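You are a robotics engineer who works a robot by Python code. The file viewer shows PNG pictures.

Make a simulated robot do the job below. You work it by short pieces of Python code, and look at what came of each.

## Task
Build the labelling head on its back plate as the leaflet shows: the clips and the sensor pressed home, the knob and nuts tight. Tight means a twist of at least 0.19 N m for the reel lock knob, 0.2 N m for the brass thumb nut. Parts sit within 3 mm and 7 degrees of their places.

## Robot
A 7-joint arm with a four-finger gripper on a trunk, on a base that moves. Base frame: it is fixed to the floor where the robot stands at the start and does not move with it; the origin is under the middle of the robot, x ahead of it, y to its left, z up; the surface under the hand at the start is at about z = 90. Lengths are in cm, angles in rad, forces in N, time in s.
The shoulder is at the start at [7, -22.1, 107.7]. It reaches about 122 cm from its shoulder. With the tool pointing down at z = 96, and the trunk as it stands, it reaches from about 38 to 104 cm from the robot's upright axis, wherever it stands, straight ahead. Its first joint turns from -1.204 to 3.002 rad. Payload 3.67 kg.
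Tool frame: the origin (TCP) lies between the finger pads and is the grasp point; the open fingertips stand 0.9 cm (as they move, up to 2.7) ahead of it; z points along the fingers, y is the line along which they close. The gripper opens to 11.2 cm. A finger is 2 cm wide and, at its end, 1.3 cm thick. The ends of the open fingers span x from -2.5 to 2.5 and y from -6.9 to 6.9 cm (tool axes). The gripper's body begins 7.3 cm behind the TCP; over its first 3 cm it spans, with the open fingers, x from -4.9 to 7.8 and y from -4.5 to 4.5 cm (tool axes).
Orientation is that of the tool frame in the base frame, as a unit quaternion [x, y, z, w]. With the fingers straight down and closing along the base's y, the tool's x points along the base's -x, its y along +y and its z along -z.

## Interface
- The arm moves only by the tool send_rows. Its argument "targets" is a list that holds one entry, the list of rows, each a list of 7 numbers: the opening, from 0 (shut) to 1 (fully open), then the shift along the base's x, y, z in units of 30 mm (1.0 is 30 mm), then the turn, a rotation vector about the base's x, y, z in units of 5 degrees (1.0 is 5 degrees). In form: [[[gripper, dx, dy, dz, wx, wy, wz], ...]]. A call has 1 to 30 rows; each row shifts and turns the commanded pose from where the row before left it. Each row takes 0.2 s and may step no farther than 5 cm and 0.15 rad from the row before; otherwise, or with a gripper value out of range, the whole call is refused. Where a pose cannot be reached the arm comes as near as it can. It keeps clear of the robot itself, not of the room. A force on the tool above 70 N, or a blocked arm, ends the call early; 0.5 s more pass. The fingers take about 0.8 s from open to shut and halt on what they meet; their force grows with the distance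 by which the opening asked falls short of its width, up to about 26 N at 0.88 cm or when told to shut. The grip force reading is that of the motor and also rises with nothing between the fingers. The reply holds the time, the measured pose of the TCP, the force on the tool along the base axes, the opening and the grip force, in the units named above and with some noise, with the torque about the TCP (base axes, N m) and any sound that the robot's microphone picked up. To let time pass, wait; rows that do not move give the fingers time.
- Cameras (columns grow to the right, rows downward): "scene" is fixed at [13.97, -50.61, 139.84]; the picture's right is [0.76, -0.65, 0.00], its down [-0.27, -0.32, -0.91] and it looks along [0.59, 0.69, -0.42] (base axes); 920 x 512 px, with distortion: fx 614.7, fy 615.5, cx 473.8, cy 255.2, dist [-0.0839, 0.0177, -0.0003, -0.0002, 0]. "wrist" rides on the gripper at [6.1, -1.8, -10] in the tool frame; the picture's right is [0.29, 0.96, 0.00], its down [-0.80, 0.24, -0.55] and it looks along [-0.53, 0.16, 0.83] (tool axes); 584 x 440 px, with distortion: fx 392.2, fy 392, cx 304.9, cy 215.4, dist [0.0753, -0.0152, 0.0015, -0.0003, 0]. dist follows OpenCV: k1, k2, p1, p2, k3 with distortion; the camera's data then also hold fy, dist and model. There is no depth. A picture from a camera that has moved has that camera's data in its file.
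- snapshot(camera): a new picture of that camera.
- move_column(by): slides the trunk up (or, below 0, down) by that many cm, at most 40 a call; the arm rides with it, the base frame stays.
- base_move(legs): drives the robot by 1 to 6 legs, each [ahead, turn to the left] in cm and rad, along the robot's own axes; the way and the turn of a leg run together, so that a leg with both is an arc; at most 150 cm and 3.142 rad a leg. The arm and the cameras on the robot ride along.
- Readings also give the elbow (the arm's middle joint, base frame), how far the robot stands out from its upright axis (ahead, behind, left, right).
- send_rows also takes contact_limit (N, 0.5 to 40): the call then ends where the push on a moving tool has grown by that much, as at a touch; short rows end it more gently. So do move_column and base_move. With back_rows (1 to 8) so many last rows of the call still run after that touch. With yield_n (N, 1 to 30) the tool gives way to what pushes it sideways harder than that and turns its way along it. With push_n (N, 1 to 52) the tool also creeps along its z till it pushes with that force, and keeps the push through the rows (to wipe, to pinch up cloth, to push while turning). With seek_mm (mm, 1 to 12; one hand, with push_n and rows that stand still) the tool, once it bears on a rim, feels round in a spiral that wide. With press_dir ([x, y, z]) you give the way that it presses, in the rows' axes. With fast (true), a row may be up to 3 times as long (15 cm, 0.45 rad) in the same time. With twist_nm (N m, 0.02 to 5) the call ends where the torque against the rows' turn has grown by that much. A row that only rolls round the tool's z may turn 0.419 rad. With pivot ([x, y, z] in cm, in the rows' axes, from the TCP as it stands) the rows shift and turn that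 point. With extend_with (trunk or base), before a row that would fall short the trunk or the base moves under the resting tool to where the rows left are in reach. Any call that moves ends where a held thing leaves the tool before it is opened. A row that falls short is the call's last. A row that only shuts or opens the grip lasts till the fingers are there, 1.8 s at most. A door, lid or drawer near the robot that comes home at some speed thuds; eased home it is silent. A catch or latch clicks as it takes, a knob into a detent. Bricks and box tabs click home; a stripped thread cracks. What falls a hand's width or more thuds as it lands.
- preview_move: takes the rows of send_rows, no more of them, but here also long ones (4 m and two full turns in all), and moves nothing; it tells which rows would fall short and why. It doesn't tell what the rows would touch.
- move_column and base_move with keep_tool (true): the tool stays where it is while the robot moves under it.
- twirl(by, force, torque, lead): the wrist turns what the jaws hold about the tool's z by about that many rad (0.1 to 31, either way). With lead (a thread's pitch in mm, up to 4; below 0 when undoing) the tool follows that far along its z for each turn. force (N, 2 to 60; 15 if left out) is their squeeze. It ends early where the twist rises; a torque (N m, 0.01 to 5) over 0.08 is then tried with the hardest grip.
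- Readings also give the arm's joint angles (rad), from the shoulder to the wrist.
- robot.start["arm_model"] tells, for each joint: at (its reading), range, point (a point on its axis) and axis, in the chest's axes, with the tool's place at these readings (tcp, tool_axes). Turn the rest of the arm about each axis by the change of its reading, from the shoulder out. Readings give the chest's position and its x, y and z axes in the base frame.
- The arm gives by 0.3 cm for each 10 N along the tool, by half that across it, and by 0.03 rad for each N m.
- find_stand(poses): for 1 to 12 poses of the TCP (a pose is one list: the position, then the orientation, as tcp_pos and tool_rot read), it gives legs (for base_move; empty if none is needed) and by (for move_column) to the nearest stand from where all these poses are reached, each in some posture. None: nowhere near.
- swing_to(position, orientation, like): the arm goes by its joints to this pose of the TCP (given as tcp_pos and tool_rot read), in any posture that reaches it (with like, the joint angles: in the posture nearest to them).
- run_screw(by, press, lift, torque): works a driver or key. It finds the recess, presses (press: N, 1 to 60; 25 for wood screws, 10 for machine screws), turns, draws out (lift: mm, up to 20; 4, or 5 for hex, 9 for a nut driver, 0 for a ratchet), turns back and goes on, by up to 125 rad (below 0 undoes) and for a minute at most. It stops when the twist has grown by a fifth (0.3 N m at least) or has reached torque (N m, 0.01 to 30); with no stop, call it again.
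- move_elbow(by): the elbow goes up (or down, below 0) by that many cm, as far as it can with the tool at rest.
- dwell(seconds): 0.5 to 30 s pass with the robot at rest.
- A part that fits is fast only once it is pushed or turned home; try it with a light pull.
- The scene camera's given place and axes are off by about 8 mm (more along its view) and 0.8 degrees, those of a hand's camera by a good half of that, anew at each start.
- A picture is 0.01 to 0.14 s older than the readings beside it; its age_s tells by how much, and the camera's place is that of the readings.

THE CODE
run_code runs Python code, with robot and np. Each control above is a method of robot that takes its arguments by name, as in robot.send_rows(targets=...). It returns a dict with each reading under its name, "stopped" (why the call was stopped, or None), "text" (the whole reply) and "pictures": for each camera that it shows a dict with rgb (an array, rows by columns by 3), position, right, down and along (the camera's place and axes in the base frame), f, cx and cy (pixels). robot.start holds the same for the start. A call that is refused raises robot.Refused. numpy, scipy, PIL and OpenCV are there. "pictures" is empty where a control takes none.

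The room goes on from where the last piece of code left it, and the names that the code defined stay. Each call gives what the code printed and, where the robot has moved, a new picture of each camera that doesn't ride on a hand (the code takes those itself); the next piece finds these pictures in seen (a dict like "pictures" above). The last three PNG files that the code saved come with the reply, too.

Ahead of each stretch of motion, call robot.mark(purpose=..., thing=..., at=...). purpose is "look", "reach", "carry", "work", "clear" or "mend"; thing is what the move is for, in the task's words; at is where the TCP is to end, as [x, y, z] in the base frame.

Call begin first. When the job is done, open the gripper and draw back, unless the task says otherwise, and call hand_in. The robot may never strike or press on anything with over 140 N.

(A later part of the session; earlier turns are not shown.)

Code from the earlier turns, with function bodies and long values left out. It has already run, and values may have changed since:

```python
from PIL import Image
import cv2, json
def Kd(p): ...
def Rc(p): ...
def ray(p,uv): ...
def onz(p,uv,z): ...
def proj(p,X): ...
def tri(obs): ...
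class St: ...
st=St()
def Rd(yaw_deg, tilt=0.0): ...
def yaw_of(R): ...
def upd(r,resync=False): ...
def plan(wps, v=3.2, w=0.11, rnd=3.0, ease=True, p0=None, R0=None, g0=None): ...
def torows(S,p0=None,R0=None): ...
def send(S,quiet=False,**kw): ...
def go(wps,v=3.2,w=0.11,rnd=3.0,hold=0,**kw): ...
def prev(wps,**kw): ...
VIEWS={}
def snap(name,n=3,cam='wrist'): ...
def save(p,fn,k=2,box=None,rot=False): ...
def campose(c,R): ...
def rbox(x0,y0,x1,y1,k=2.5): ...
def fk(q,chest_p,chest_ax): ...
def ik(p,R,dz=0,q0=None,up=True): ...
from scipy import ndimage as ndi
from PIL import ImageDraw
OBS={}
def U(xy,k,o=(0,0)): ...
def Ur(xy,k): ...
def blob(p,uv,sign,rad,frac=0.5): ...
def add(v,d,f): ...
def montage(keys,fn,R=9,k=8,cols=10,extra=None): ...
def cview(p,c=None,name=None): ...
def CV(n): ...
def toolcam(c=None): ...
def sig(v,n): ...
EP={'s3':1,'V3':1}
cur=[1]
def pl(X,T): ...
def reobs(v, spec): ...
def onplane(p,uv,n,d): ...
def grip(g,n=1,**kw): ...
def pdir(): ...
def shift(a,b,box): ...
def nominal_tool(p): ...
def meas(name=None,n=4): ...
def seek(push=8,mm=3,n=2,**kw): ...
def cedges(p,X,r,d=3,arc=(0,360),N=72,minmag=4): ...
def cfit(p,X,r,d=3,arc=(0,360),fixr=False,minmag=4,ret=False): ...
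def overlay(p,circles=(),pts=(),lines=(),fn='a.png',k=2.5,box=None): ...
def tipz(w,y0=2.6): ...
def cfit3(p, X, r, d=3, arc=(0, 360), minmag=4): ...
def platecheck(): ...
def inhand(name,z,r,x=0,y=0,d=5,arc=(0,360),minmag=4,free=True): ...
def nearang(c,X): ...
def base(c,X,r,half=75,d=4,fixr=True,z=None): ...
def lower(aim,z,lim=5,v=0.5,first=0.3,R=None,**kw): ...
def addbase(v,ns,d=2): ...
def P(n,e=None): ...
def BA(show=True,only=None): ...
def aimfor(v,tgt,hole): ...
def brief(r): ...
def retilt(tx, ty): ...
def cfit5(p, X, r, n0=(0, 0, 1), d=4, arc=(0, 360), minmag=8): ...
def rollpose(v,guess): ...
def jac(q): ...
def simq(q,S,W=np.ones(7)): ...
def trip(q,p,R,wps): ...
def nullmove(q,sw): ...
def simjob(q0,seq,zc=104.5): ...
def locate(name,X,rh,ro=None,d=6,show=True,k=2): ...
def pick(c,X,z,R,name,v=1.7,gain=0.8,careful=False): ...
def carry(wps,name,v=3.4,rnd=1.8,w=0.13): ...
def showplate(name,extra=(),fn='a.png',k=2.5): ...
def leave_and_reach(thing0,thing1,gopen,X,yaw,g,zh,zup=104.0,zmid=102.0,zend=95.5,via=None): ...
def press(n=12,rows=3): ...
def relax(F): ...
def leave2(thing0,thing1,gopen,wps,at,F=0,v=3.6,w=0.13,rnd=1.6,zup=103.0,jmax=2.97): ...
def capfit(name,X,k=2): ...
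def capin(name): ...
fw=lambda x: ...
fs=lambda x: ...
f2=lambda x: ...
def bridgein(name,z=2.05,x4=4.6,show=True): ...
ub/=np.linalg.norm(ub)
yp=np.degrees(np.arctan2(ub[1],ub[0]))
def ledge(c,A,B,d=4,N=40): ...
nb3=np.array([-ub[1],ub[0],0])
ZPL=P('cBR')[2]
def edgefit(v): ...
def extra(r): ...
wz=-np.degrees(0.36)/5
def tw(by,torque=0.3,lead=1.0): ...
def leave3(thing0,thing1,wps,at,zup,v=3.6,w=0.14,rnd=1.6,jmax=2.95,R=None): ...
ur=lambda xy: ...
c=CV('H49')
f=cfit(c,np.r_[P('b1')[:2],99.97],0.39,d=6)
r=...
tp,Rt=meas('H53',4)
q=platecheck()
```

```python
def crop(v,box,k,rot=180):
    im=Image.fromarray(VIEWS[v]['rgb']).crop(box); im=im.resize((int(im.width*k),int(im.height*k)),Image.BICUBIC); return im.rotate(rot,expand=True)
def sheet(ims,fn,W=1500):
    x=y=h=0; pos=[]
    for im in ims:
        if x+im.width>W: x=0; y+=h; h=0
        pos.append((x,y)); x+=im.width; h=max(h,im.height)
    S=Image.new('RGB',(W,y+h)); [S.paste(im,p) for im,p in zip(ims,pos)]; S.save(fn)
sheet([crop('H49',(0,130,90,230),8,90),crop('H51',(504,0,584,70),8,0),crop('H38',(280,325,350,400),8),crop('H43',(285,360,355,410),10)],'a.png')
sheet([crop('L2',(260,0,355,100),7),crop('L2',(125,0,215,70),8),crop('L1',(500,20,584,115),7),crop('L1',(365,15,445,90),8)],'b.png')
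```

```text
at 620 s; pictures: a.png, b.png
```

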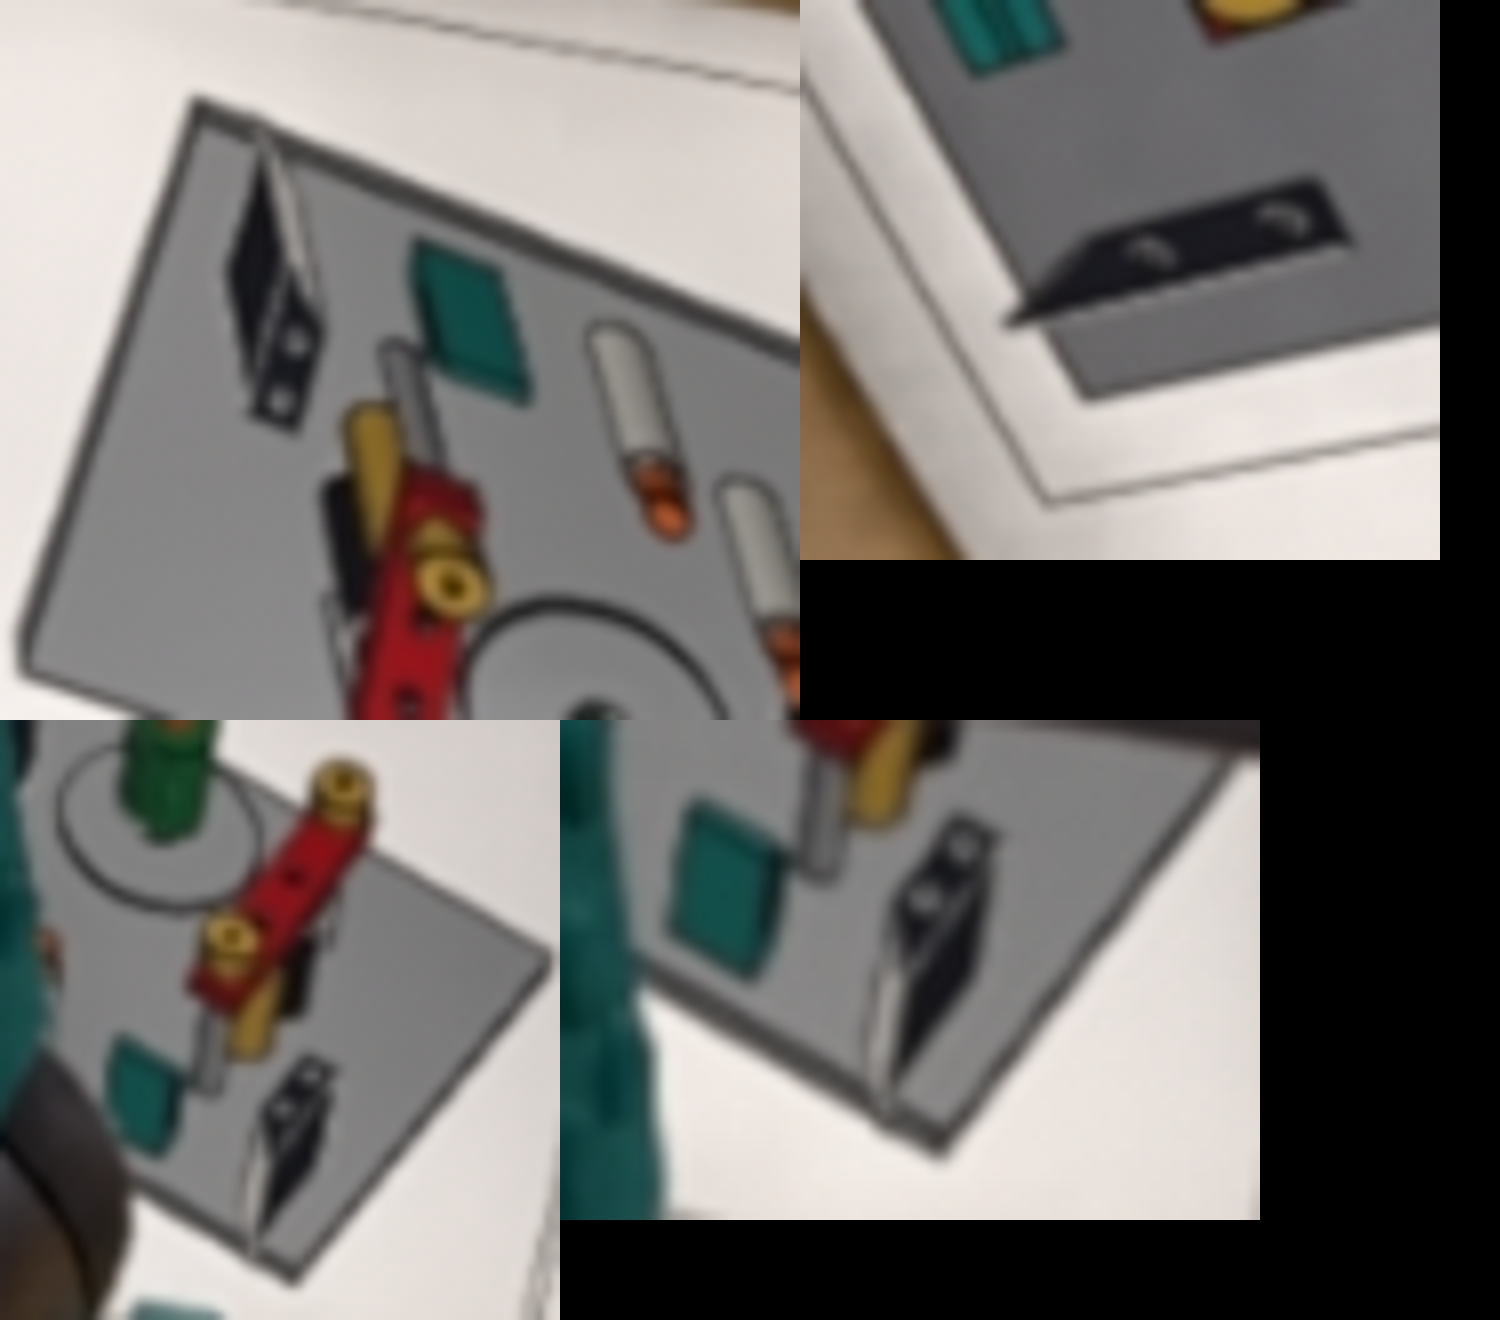

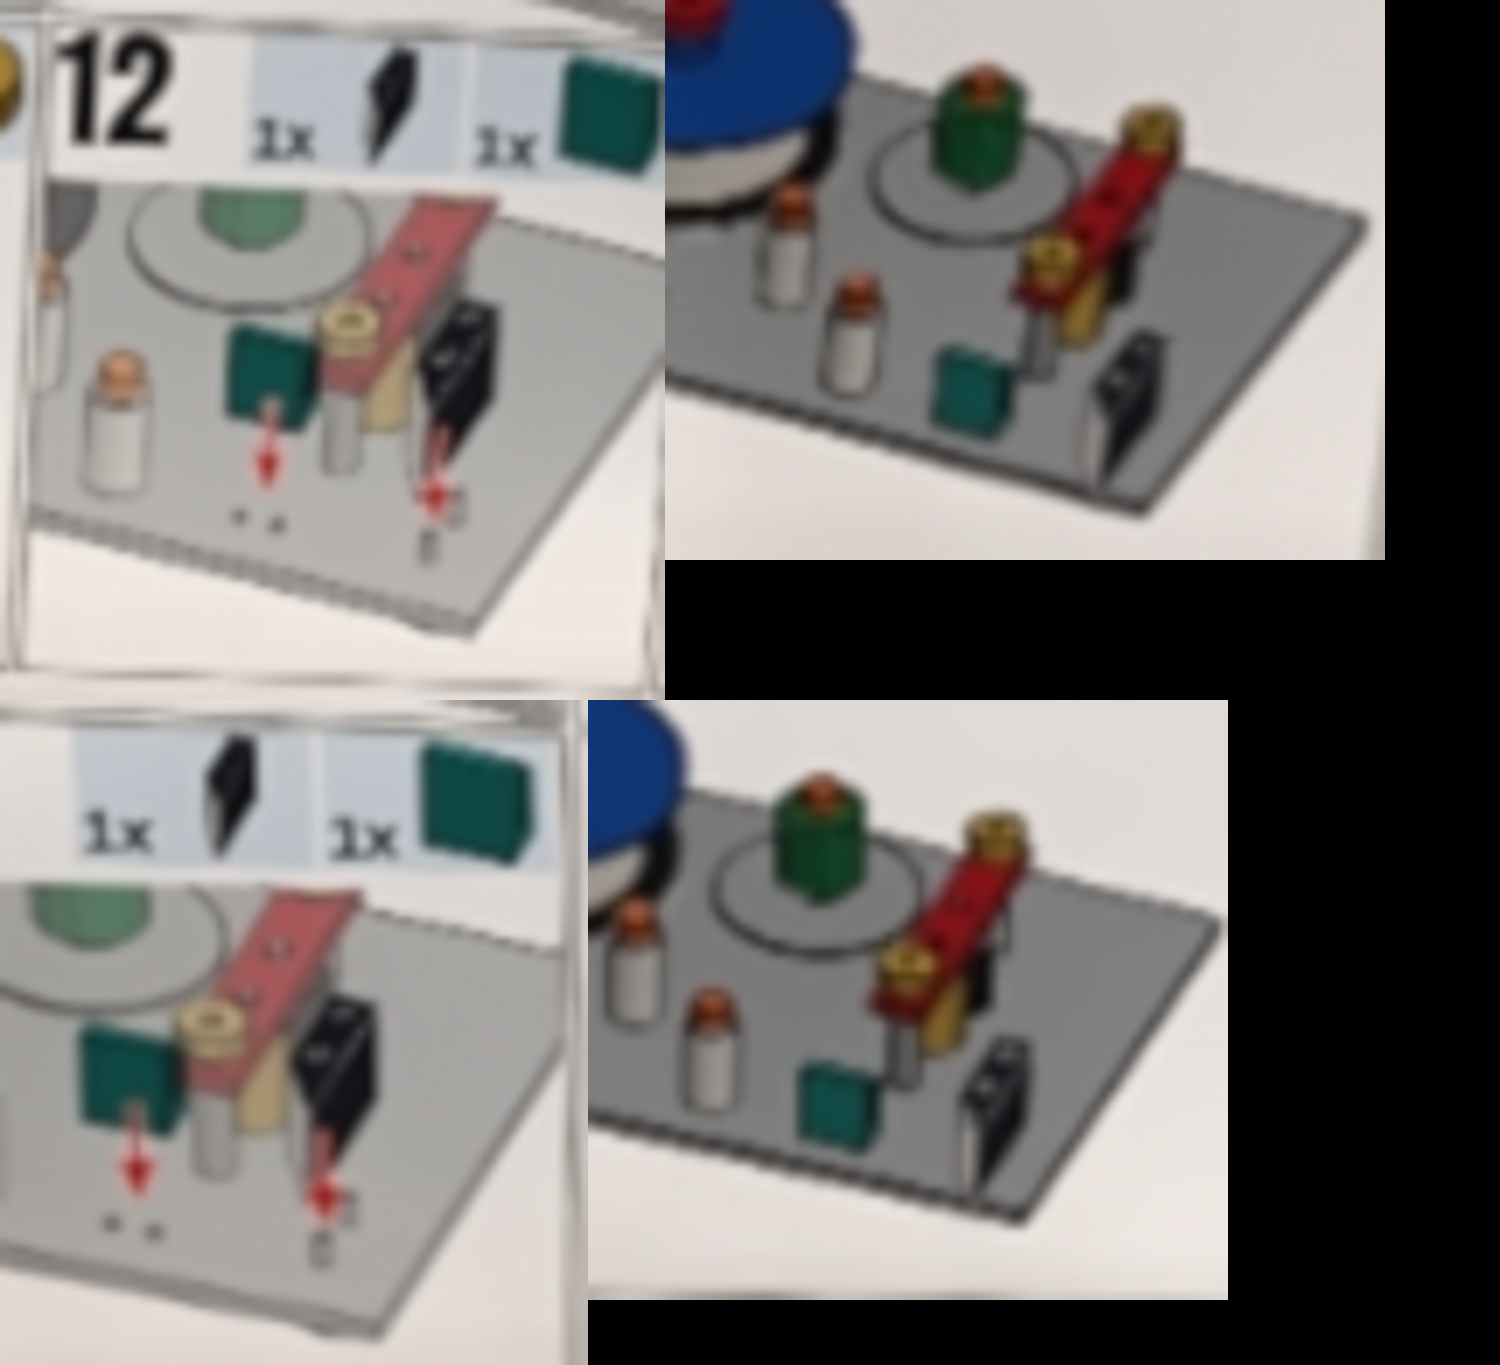

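```python
k1=np.array([90.74,1.27,95.4]); k2=np.array([90.12,-1.49,95.4]); GP=(k1+k2)[:2]/2; TP=(P('pf')+P('pb'))[:2]/2; GS=np.array([92.45,-11.35]); TS=(P('sr')+P('sl'))[:2]/2
print(P('sr'),P('sl'),P('pf'),P('pb'),np.linalg.norm(P('sr')-P('sl')),np.linalg.norm(P('pf')-P('pb')))
W=[(np.r_[st.p[:2],104.3],None,0.3),(np.r_[GP,100],Rd(-102.7),0.3),(np.r_[GP,95.6],None,0.3),(np.r_[GP,99],None,0.3),(np.r_[TP,99.5],Rd(-167.6),0.3),(np.r_[TP,97.3],None,0.3),(np.r_[TP,101],None,0.3),(np.r_[GS,99],Rd(-93),0.3),(np.r_[GS,94.4],None,0.3),(np.r_[GS,100],None,0.3),(np.r_[TS,103],Rd(-168),0.3),(np.r_[TS,96],None,0.3)]
Q=simq(st.last['joint angles'],plan(W,v=1.5,w=0.06)); print(Q.min(0),Q.max(0),Q[-1])
save(VIEWS['H36'],'a.png',k=8,box=(0,160,180,320))
```

```text
[62.44 11.56 92.63] [62.14 13.09 92.63] [64.3   5.61 93.69] [67.02  6.21 93.68] 1.5617031650585758 2.788772470982864
[ 2.25 -0.08 -0.75  1.47  0.34 -0.76  1.05] [ 2.51  0.51 -0.53  2.37  1.11 -0.29  2.05] [ 2.46  0.1  -0.53  2.36  1.11 -0.29  1.83]
at 620 s; pictures: a.png
```

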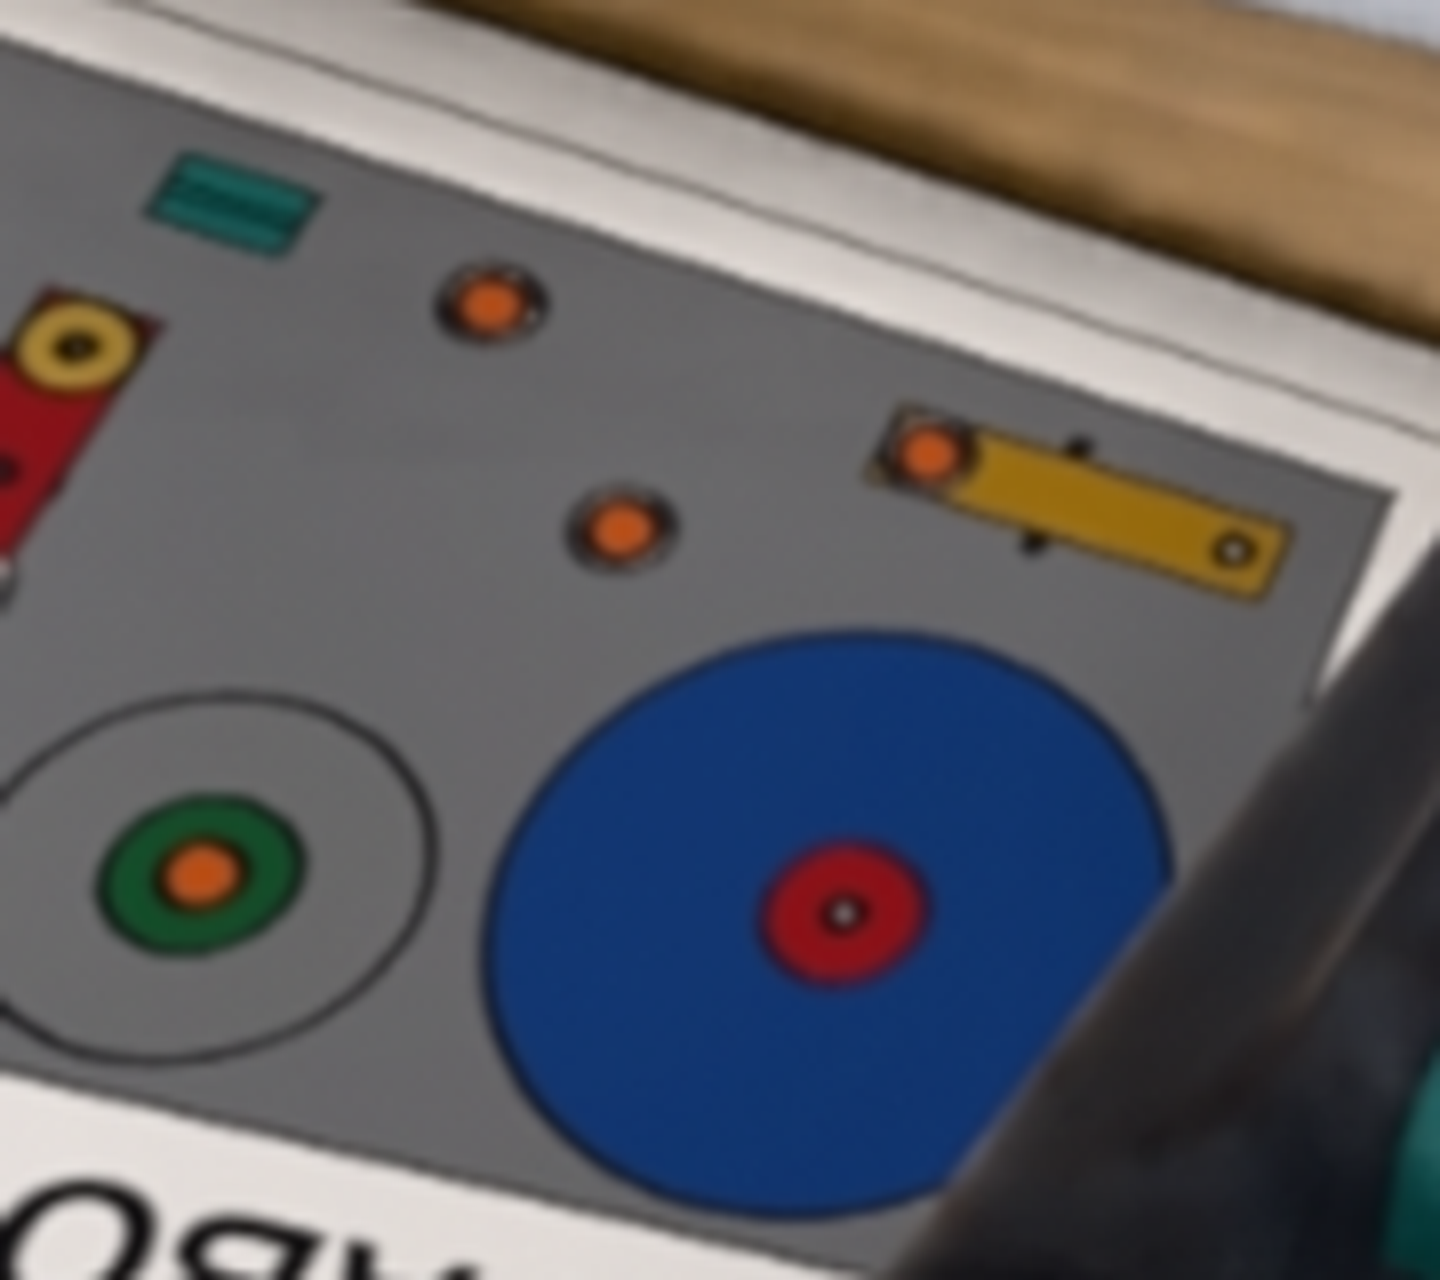

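```python
K,d_=Kd(VIEWS['H36']); und=lambda L: cv2.undistortPoints(np.array([U(x,8,(0,160)) for x in L]).reshape(-1,1,2),K,d_).reshape(-1,2)
src=und([(76,346),(491,304),(622,529),(202,875),(844,912),(1234,550),(1079,447),(1034,543)]); dst=np.array([P(n)[:2] for n in('b1','i1','i2','rw','rl','pv','stf','stb')])
Hm,_=cv2.findHomography(src,dst,0); mp=lambda s_:cv2.perspectiveTransform(s_.reshape(-1,1,2),Hm).reshape(-1,2)
print(np.round(mp(src)-dst,2)); Sx=mp(und([(186,153),(323,196),(279,259),(144,214)])); print(Sx,Sx.mean(0),TS); print('dancer pin on leaflet',mp(und([(929,455)])),P('yp2'))
print([(v,n) for (v,n) in OBS if n.startswith(('sr','sl'))])
sheet([crop('H28',(100,72,185,122),14,0),crop('H29',(135,45,205,85),14,0)],'a.png')
for v in('H27','H28','H29'):
    c=CV(v)
    for n in('sr','sl'):
        a=nearang(c,P(n)); b=cfit(c,np.r_[P(n)[:2],ZPL],0.25,d=3,arc=(a-100,a+100)); t=cfit(c,np.r_[P(n)[:2],92.6],0.25,d=3,arc=(a+100,a+260)); print(v,n,b,t)
```

```text
[[ 0.   -0.01]
 [ 0.01  0.  ]
 [-0.02  0.  ]
 [-0.01  0.  ]
 [ 0.01 -0.  ]
 [-0.02 -0.01]
 [ 0.02  0.  ]
 [ 0.    0.01]]
[[61.75 10.4 ]
 [61.05 13.58]
 [63.11 13.94]
 [63.7  10.79]] [62.4  12.18] [62.29 12.33]
dancer pin on leaflet [[59.46 29.91]] [59.39 29.86 99.24]
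[('V1', 'sr'), ('V1', 'sl'), ('V2', 'sr'), ('V2', 'sl'), ('w0', 'sr'), ('w0', 'sl'), ('V3', 'sr'), ('V3', 'sl'), ('H20', 'sl'), ('H20', 'sr')]
H27 sr (array([62.54, 11.52, 92.2 ]), 0.197, 0.07, 72) (array([62.43, 11.57, 92.6 ]), 0.22, 0.25, 72)
H27 sl (array([62.2 , 13.09, 92.2 ]), 0.193, 0.05, 72) (array([62.1 , 13.12, 92.6 ]), 0.21, 0.21, 72)
H28 sr (array([62.52, 11.53, 92.2 ]), 0.188, 0.04, 72) (array([62.44, 11.57, 92.6 ]), 0.215, 0.2, 72)
H28 sl (array([62.18, 13.09, 92.2 ]), 0.189, 0.03, 72) (array([62.1 , 13.12, 92.6 ]), 0.225, 0.35, 72)
H29 sr (array([62.53, 11.56, 92.2 ]), 0.193, 0.04, 72) (array([62.44, 11.61, 92.6 ]), 0.206, 0.15, 72)
H29 sl (array([62.2 , 13.14, 92.2 ]), 0.191, 0.03, 72) (array([61.78, 13.29, 92.6 ]), 0.492, 0.18, 67)
at 620 s; pictures: a.png
```

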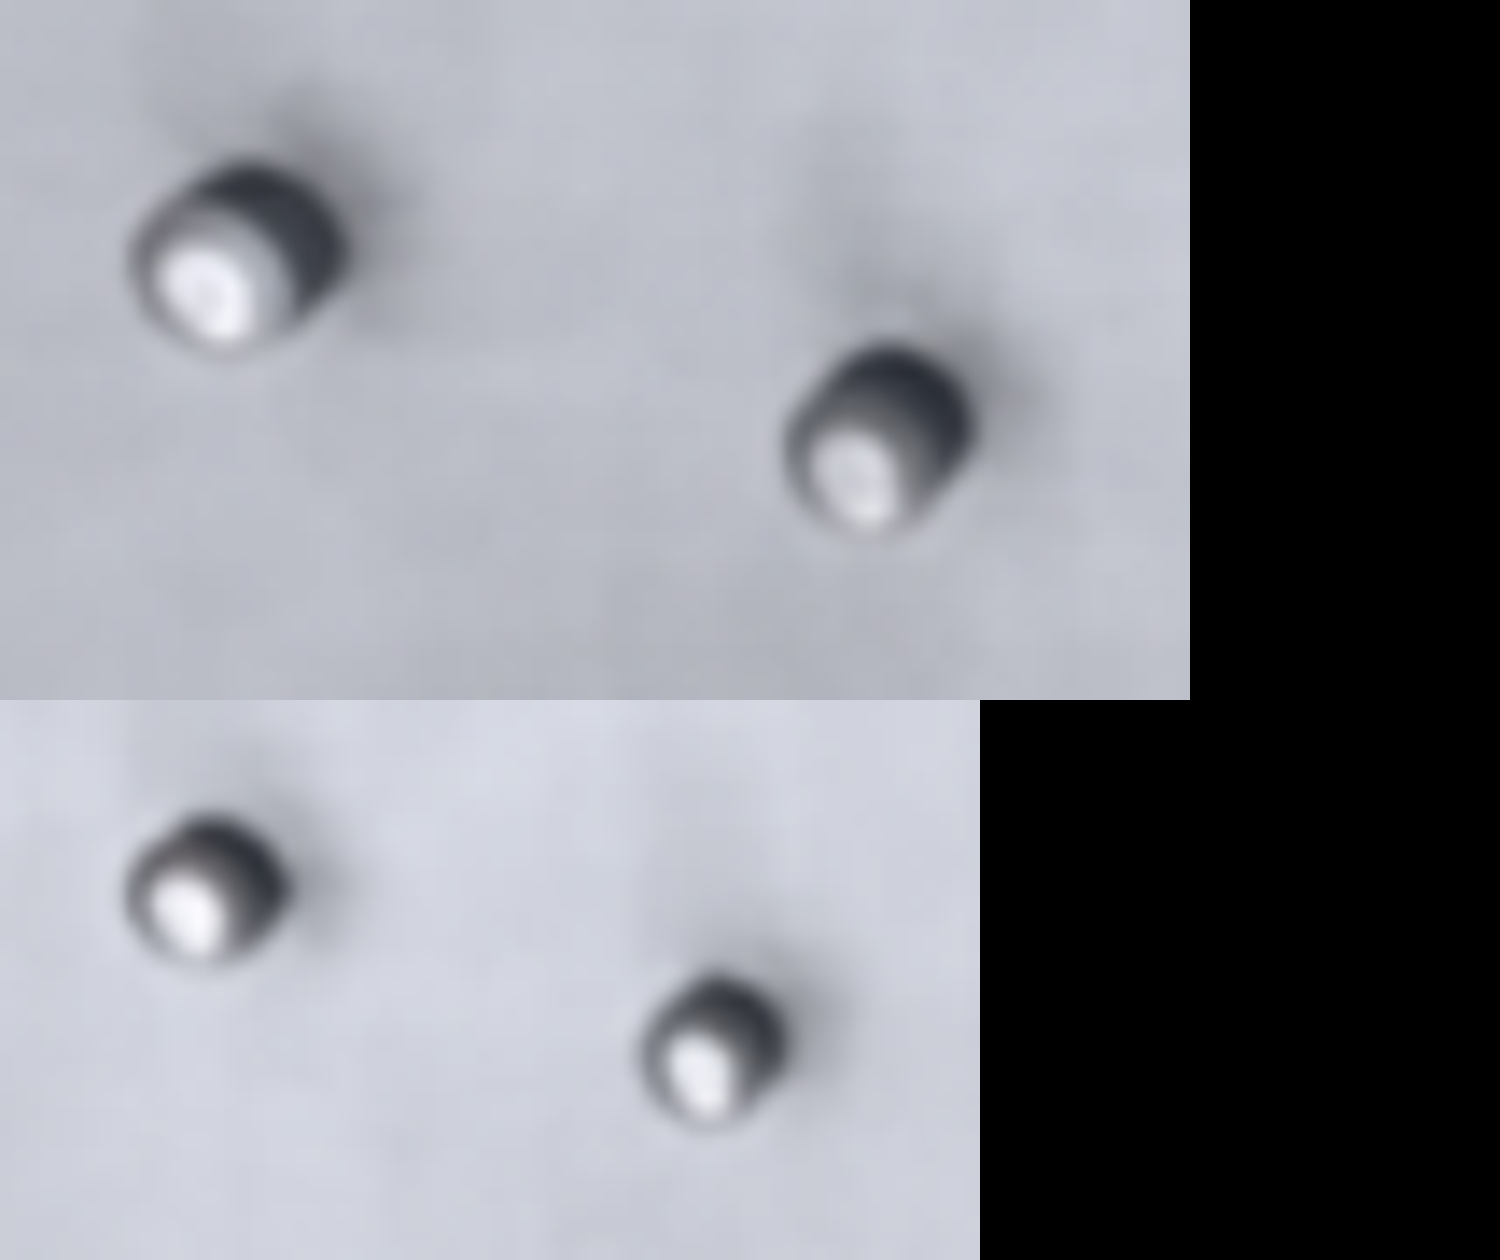

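```python
SR=np.array([62.53,11.54,92.2]); SL=np.array([62.19,13.11,92.2]); TS=(SR+SL)[:2]/2
Hi=np.linalg.inv(Hm); k=60
aa,bb=np.meshgrid(np.arange(-4,8,1/k),np.arange(-9,9,1/k),indexing='ij'); XY=TS+aa[...,None]*ub+bb[...,None]*nb3[:2]
nn=cv2.perspectiveTransform(XY.reshape(-1,1,2),Hi).reshape(-1,2); uv,_=cv2.projectPoints(np.c_[nn,np.ones(len(nn))],np.zeros(3),np.zeros(3),K,d_); uv=uv.reshape(*aa.shape,2)
R_=np.stack([ndi.map_coordinates(VIEWS['H36']['rgb'][...,i].astype(float),[uv[...,1],uv[...,0]],order=3,mode='nearest') for i in range(3)],-1)
gw=np.clip(R_[...,1]-R_[...,0]-15,0,None)*((abs(aa)<2)&(abs(bb)<2.5)); print('green centroid',(gw*aa).sum()/gw.sum(),(gw*bb).sum()/gw.sum())
for n,f_ in (('i1',R_[...,0]-R_[...,2]-30),('b1',R_[...,1]-R_[...,2]-25)):
    a0=(P(n)[:2]-TS)@ub; b0=(P(n)[:2]-TS)@nb3[:2]; w_=np.clip(f_,0,None)*(np.hypot(aa-a0,bb-b0)<1.6); print(n,(w_*aa).sum()/w_.sum()-a0,(w_*bb).sum()/w_.sum()-b0)
im=Image.fromarray(np.clip(R_*1.5,0,255).astype(np.uint8)); dr=ImageDraw.Draw(im)
for X in (SR,SL,P('i1'),P('b1'),P('pf'),P('pb')):
    a0=((X[:2]-TS)@ub+4)*k; b0=((X[:2]-TS)@nb3[:2]+9)*k; dr.ellipse([b0-5,a0-5,b0+5,a0+5],outline=(255,255,0))
dr.rectangle([(9-1.6)*k,3*k,(9+1.6)*k,5*k],outline=(255,0,255)); im.save('a.png')
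```

```text
green centroid -0.016309510794936012 -0.16389642792602074
i1 0.0374866268560487 0.02130029036839609
b1 0.02825704886657121 0.01761196249588748
at 620 s; pictures: a.png
```

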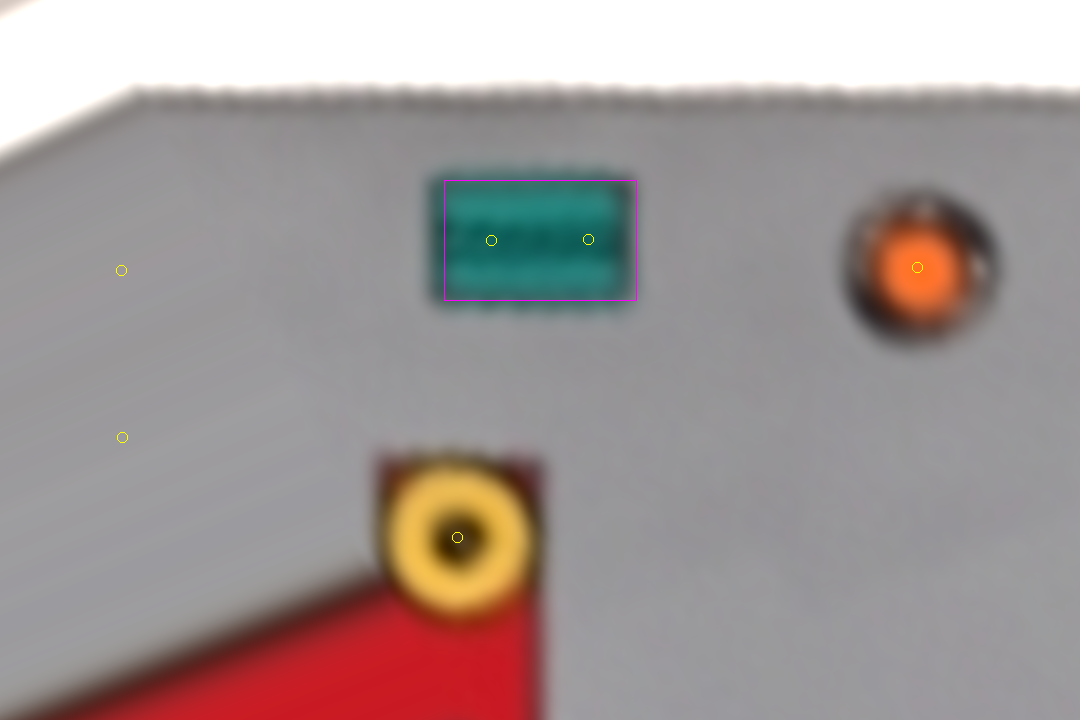

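```python
def rectify(v,pts,fn):
    K,d_=Kd(VIEWS[v]); src=cv2.undistortPoints(np.array(list(pts.values()),float).reshape(-1,1,2),K,d_).reshape(-1,2); dst=np.array([P(n)[:2] for n in pts])
    Hm,_=cv2.findHomography(src,dst,0); print(np.round(cv2.perspectiveTransform(src.reshape(-1,1,2),Hm).reshape(-1,2)-dst,2).tolist())
    nn=cv2.perspectiveTransform(XY.reshape(-1,1,2),np.linalg.inv(Hm)).reshape(-1,2); uv,_=cv2.projectPoints(np.c_[nn,np.ones(len(nn))],np.zeros(3),np.zeros(3),K,d_); uv=uv.reshape(*aa.shape,2)
    R_=np.stack([ndi.map_coordinates(VIEWS[v]['rgb'][...,i].astype(float),[uv[...,1],uv[...,0]],order=3,mode='nearest') for i in range(3)],-1)
    gw=np.clip(R_[...,1]-R_[...,0]-15,0,None)*((abs(aa)<2)&(abs(bb)<2.5)); print('green centroid',(gw*aa).sum()/gw.sum(),(gw*bb).sum()/gw.sum())
    im=Image.fromarray(np.clip(R_*1.5,0,255).astype(np.uint8)); dr=ImageDraw.Draw(im)
    for X in (SR,SL,P('i1'),P('b1'),P('pf'),P('pb')):
        a0=((X[:2]-TS)@ub+4)*k; b0=((X[:2]-TS)@nb3[:2]+9)*k; dr.ellipse([b0-5,a0-5,b0+5,a0+5],outline=(255,255,0))
    im.save(fn)
def cen(v,uv,f,rad):
    I=VIEWS[v]['rgb'].astype(float); Y,X=np.mgrid[:I.shape[0],:I.shape[1]]
    for it in range(2):
        w_=np.clip(f(I),0,None)*(np.hypot(X-uv[0],Y-uv[1])<rad); uv=np.array([(w_*X).sum(),(w_*Y).sum()])/w_.sum()
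    return uv
ur=lambda xy:np.array([583,439])-U(xy,2.5); og=lambda I:I[...,0]-I[...,2]-60
pts=dict(i1=cen('H37',ur((1332,558)),og,8),i2=cen('H37',ur((1291,484)),og,8),rw=cen('H37',ur((1431,365)),og,8),rl=blob(VIEWS['H37'],ur((1218,357)),1,2.2),pv=blob(VIEWS['H37'],ur((1088,481)),1,2.2),stf=blob(VIEWS['H37'],ur((1139,513)),-1,2.5),stb=blob(VIEWS['H37'],ur((1154,482)),-1,2.5))
rectify('H37',pts,'a.png')
pts=dict(i1=cen('L1',ur((753,1036)),og,5),i2=cen('L1',ur((715,1001)),og,5),rw=cen('L1',ur((754,923)),og,5),rl=cen('L1',ur((650,941)),lambda I:I[...,0]-I[...,2]-30,9),b1=cen('L1',ur((812,1008)),lambda I:I[...,1]-I[...,2]-25,6),b2=cen('L1',ur((819,931)),lambda I:I[...,1]-I[...,2]-25,6))
rectify('L1',pts,'b.png')
```

```text
[[-0.0, -0.01], [0.0, 0.01], [-0.0, 0.01], [0.02, -0.02], [-0.01, 0.01], [0.08, 0.01], [-0.09, -0.01]]
green centroid -0.04470081779630521 -0.23634480299865826
[[0.01, -0.02], [-0.02, 0.01], [-0.03, 0.0], [0.02, -0.0], [0.0, 0.01], [0.02, -0.01]]
green centroid -0.16253628604103468 -0.12735875719259687
at 620 s; pictures: a.png, b.png
```

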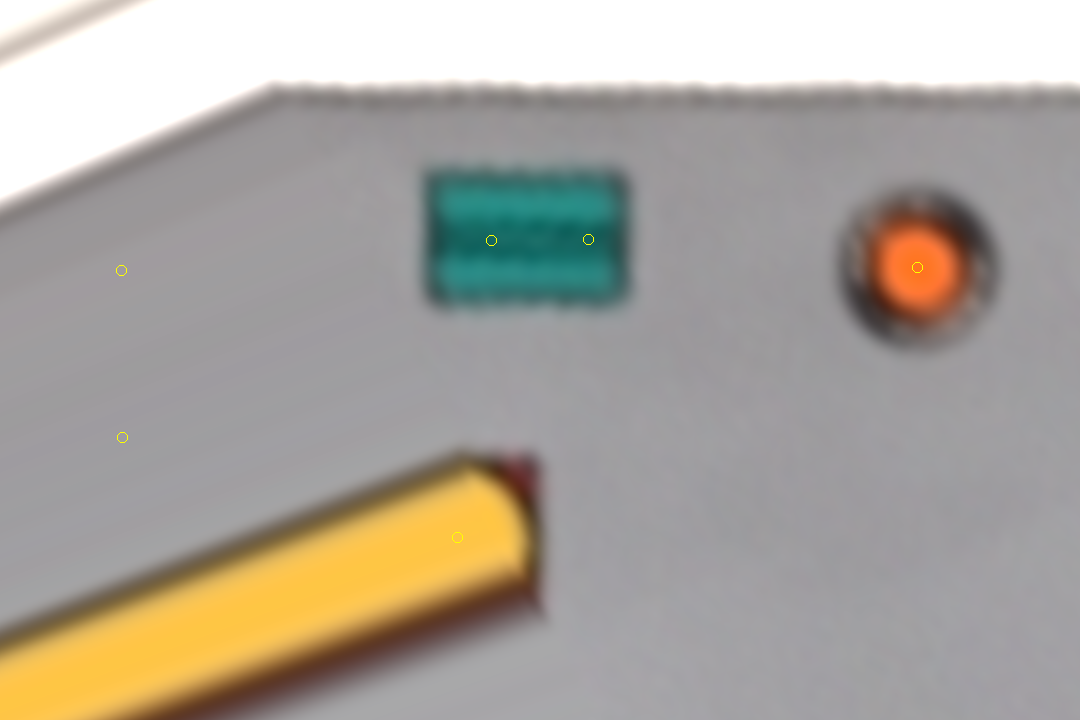

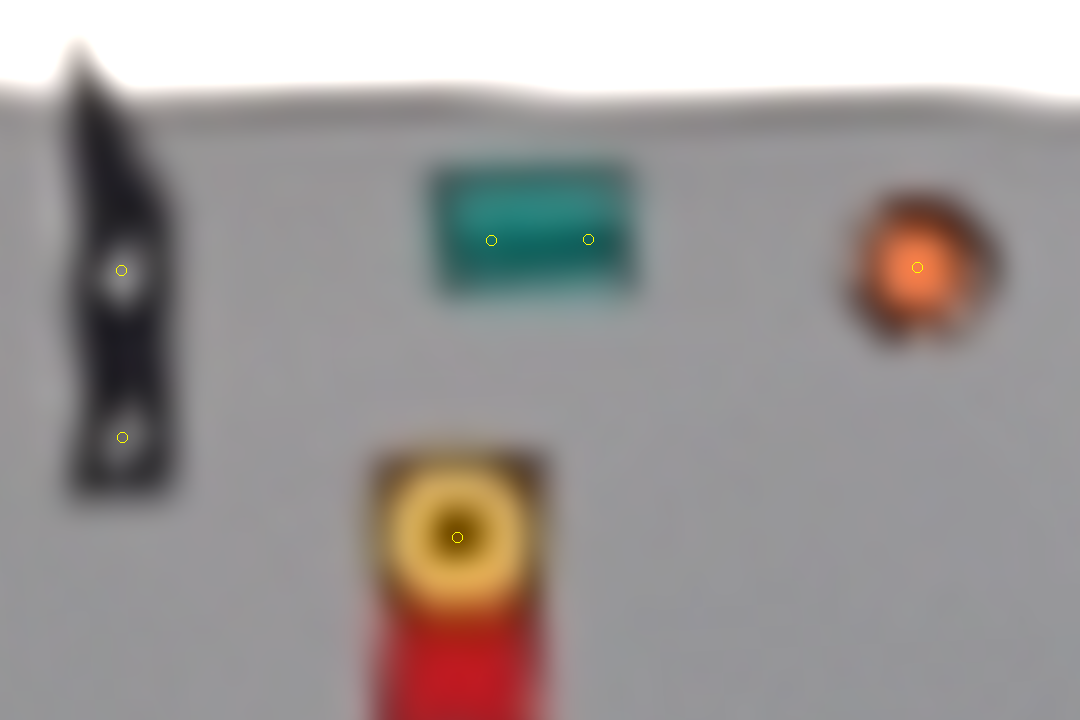

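```python
uk=(k1-k2)[:2]; uk/=np.linalg.norm(uk); yk=np.degrees(np.arctan2(uk[1],uk[0]))-180; GP=(k1+k2)[:2]/2-0.15*uk; print(yk,GP)
r=leave3('brass thumb nut','peel plate',[(np.array([84.0,6.5,104.0]),Rd(-130),0.3),(np.r_[GP+[-0.5,0.5],101.6],Rd(yk),0.28),(np.r_[GP,100.6],None,0.28),(np.r_[GP,99.4],None,0.28)],np.r_[GP,95.6],104.4,R=Rd(yaw_of(st.mR)))
if r:
    p=snap('V28',6); EP['V28']=cur[0]; c=CV('V28'); print(c['tp'],st.p,st.last['joint angles']); q=platecheck()
    f1=cfit(c,k1,0.335,d=8); f2_=cfit(c,k2,0.335,d=8); print(f1,f2_); overlay(c,[(f1[0],f1[1]),(f2_[0],f2_[1])])
    s=CV('schk'); overlay(s,[(np.r_[P(n)[:2],99.97],1.27) for n in('b1','b2')],[P('n1'),P('n2')],k=14,box=(455,220,535,290),fn='b.png')
```

```text
-102.66062292025855 [90.4  -0.26]
j1 max 2.36 [ 2.29  0.32 -0.64  1.63  0.45 -0.71  1.25]
t 622.8 p [90.41, -0.37, 99.32] yaw -102.9 tilt(0.000,0.003) F [-0.1, 0.3, 0.3] T [0.01, 0.04, 0.0] w 3.21 gf 0.1 elbow z 155.81 ['mean force: [0.12, -0.16, -0.13]'] stop 
[90.38 -0.25 99.29] [90.4  -0.26 99.4 ] [2.297, 0.319, -0.644, 1.628, 0.454, -0.71, 1.25]
plate {'cFR': array([-0.41,  0.23], dtype=float32), 'pins': array([0.45, 0.46], dtype=float32), 'cFL': array([-0.08,  0.06], dtype=float32), 'cBR': array([-0.09,  0.11], dtype=float32)}
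(array([90.52,  1.13, 95.4 ]), 0.347, 0.12, 72) (array([89.9 , -1.61, 95.4 ]), 0.349, 0.1, 72)
at 623 s; pictures: scene, a.png, b.png
```

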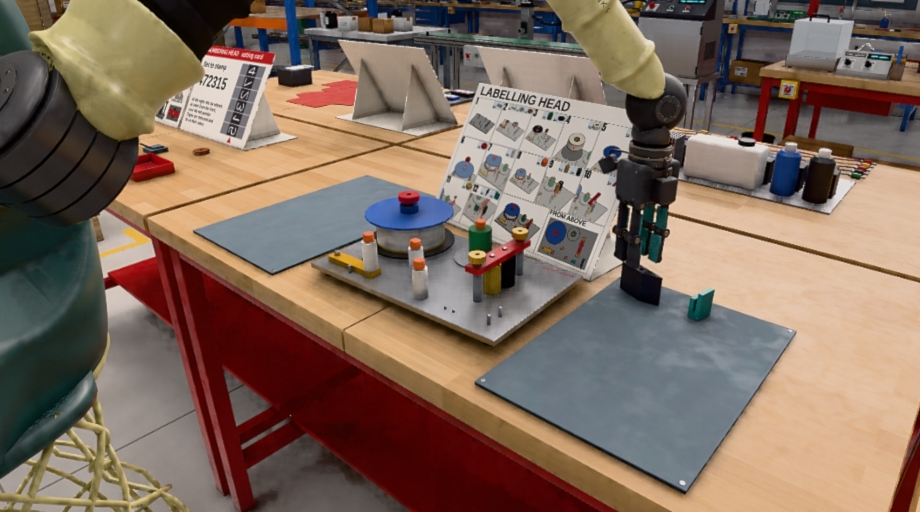

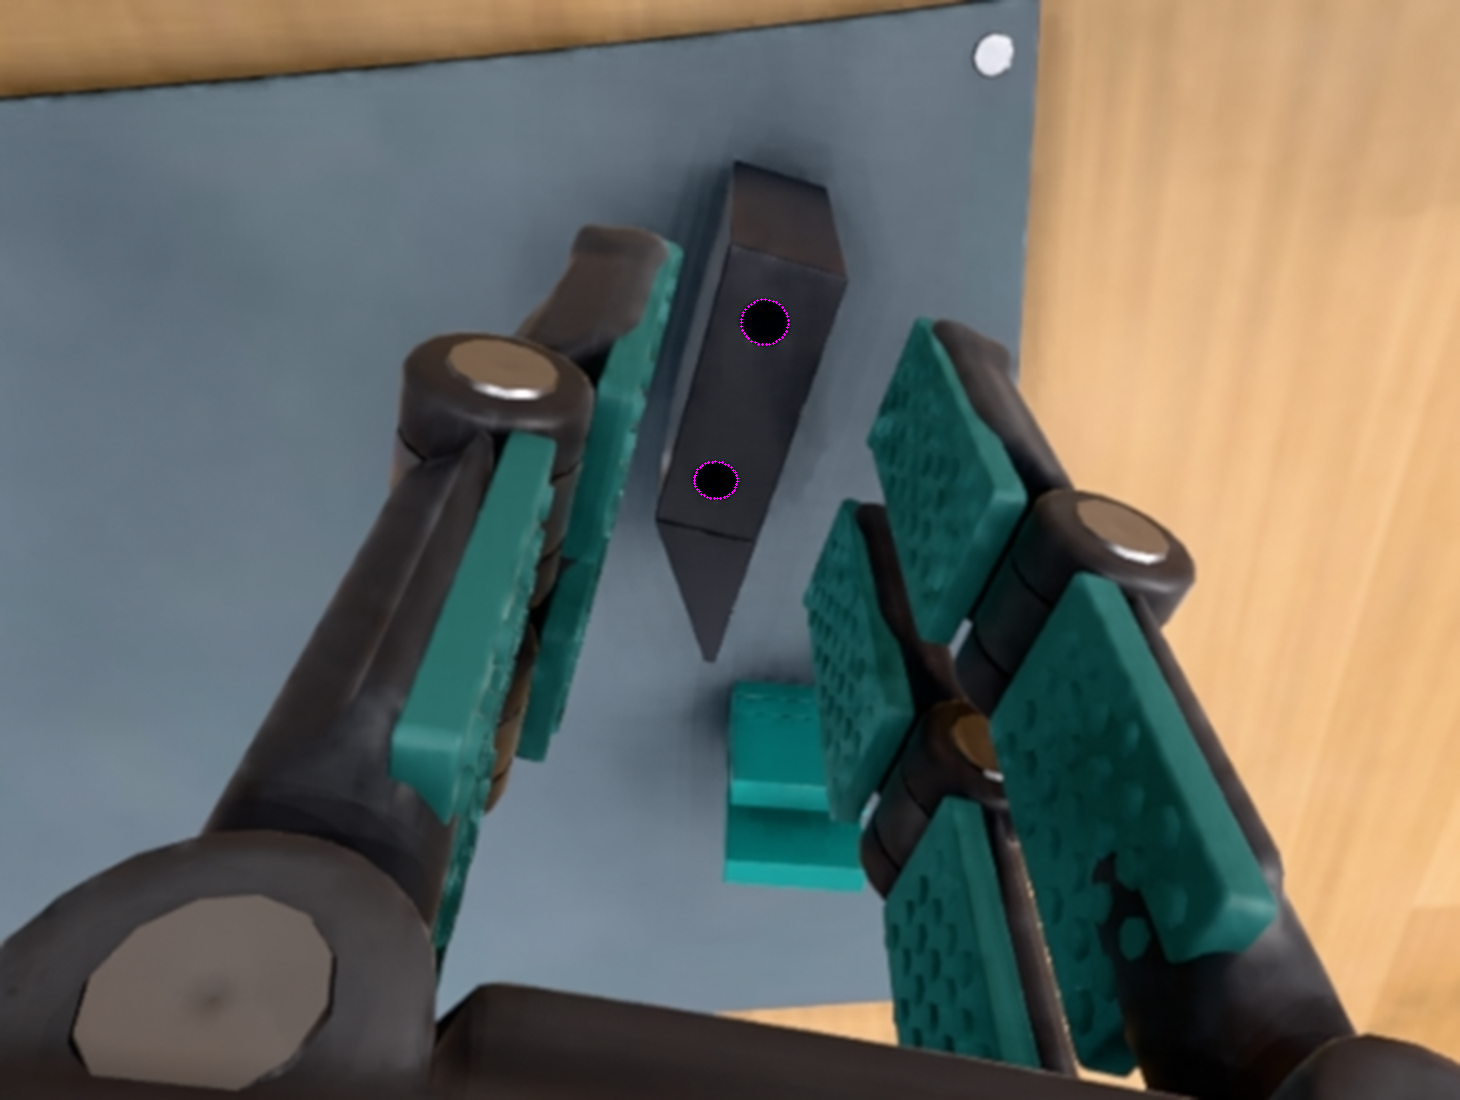

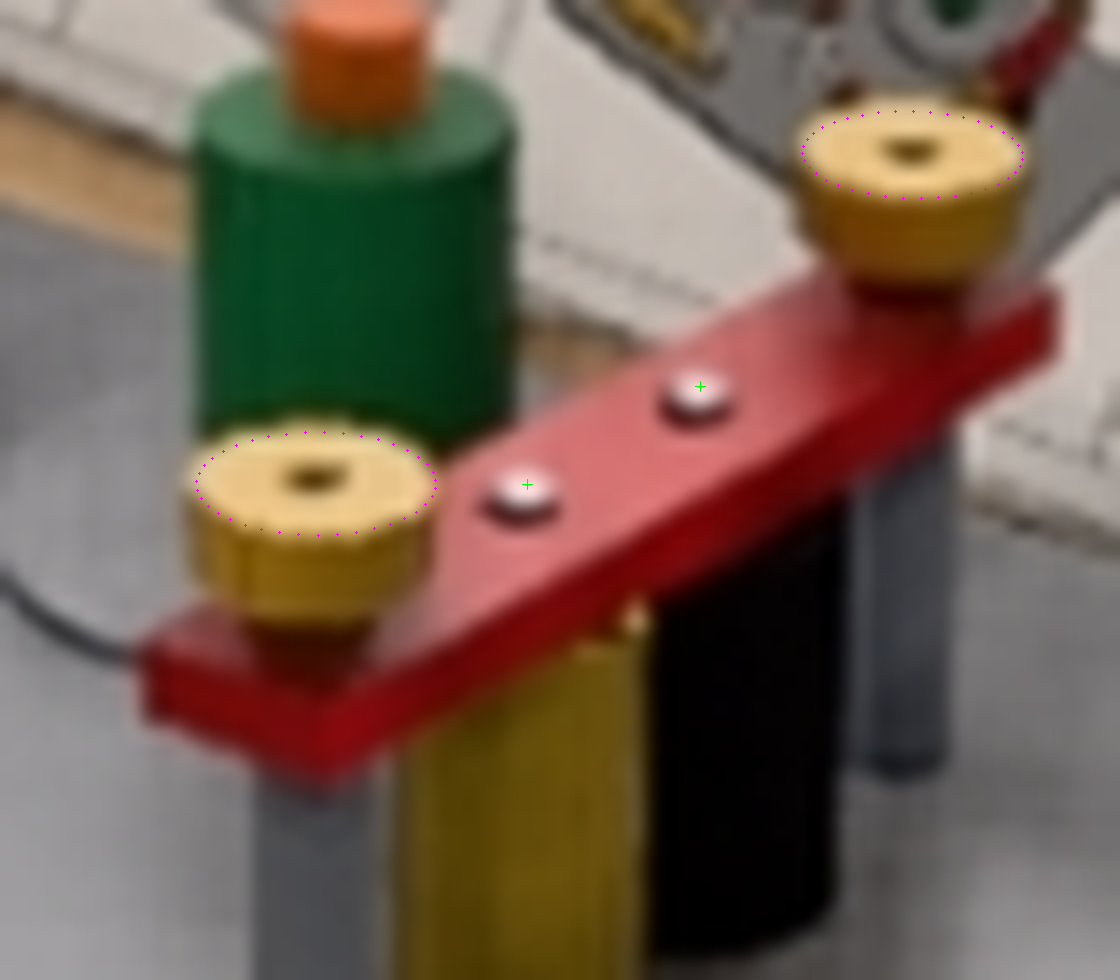

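```python
Xg=(f1[0]+f2_[0])/2; uk=(f1[0]-f2_[0])[:2]; yk=np.degrees(np.arctan2(uk[1],uk[0]))-180; print(yk)
r=pick(c,Xg,95.6,Rd(yk),'G23',gain=0.9)
def peelin(name,z=0.2):
    tc=toolcam(); tc['rgb']=VIEWS[name]['rgb']; a=cfit(tc,[1.4,0,z],0.345,d=8); b=cfit(tc,[-1.4,0,z],0.345,d=8); print(a,b,np.linalg.norm(a[0]-b[0])); return a[0],b[0]
peelin('G23')
if 1.2<r['width']<1.9:
    TP=(P('pf')+P('pb'))[:2]/2+[-0.03,-0.05]; p0=st.p.copy()
    robot.mark(purpose='carry',thing='peel plate',at=[float(TP[0]),float(TP[1]),97.3])
    r=carry([(np.r_[p0[:2],99.5],None,0.0),(np.r_[TP+[6.0,-2.5],101.2],Rd(-160),0.0),(np.r_[TP,101.0],Rd(yp-180),0.0),(np.r_[TP,99.7],None,0.0)],'H54',v=3.0)
    c=showplate('H54',extra=[(SR,0.19),(SL,0.19)]); peelin('H54')
```

```text
-102.70348578258624
t 624.1 p [90.37, -0.24, 95.54] yaw -102.9 tilt(0.000,0.003) F [-0.1, -0.4, -0.2] T [-0.02, -0.05, 0.01] w 3.21 gf 0.0 elbow z 153.63 [] stop 
t 624.8 p [90.43, -0.3, 95.62] yaw -102.9 tilt(-0.001,0.004) F [-0.2, 0.5, -0.4] T [0.05, -0.02, 0.04] w 1.8 gf 25.7 elbow z 153.63 ['mean force: [0.32, 0.05, 0.22]'] stop 
tool [90.37 -0.31 95.55]
(array([ 1.41, -0.1 ,  0.2 ]), 0.351, 0.2, 72) (array([-1.42, -0.09,  0.2 ]), 0.357, 0.13, 72) 2.8310806993266535
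j1 max 2.46 [ 2.46  0.08 -0.71  2.28  0.97 -0.46  1.86]
t 628.2 p [65.67, 5.8, 99.78] yaw -168.3 tilt(-0.004,0.004) F [0.2, -0.4, -2.1] T [-0.03, -0.01, -0.04] w 1.8 gf 25.7 elbow z 164.05 ['mean force: [0.14, -0.09, -1.67]'] stop 
(array([ 1.42, -0.1 ,  0.2 ]), 0.344, 0.19, 72) (array([-1.41, -0.09,  0.2 ]), 0.343, 0.2, 72) 2.8275752727091907
at 628 s; pictures: scene, a.png
```

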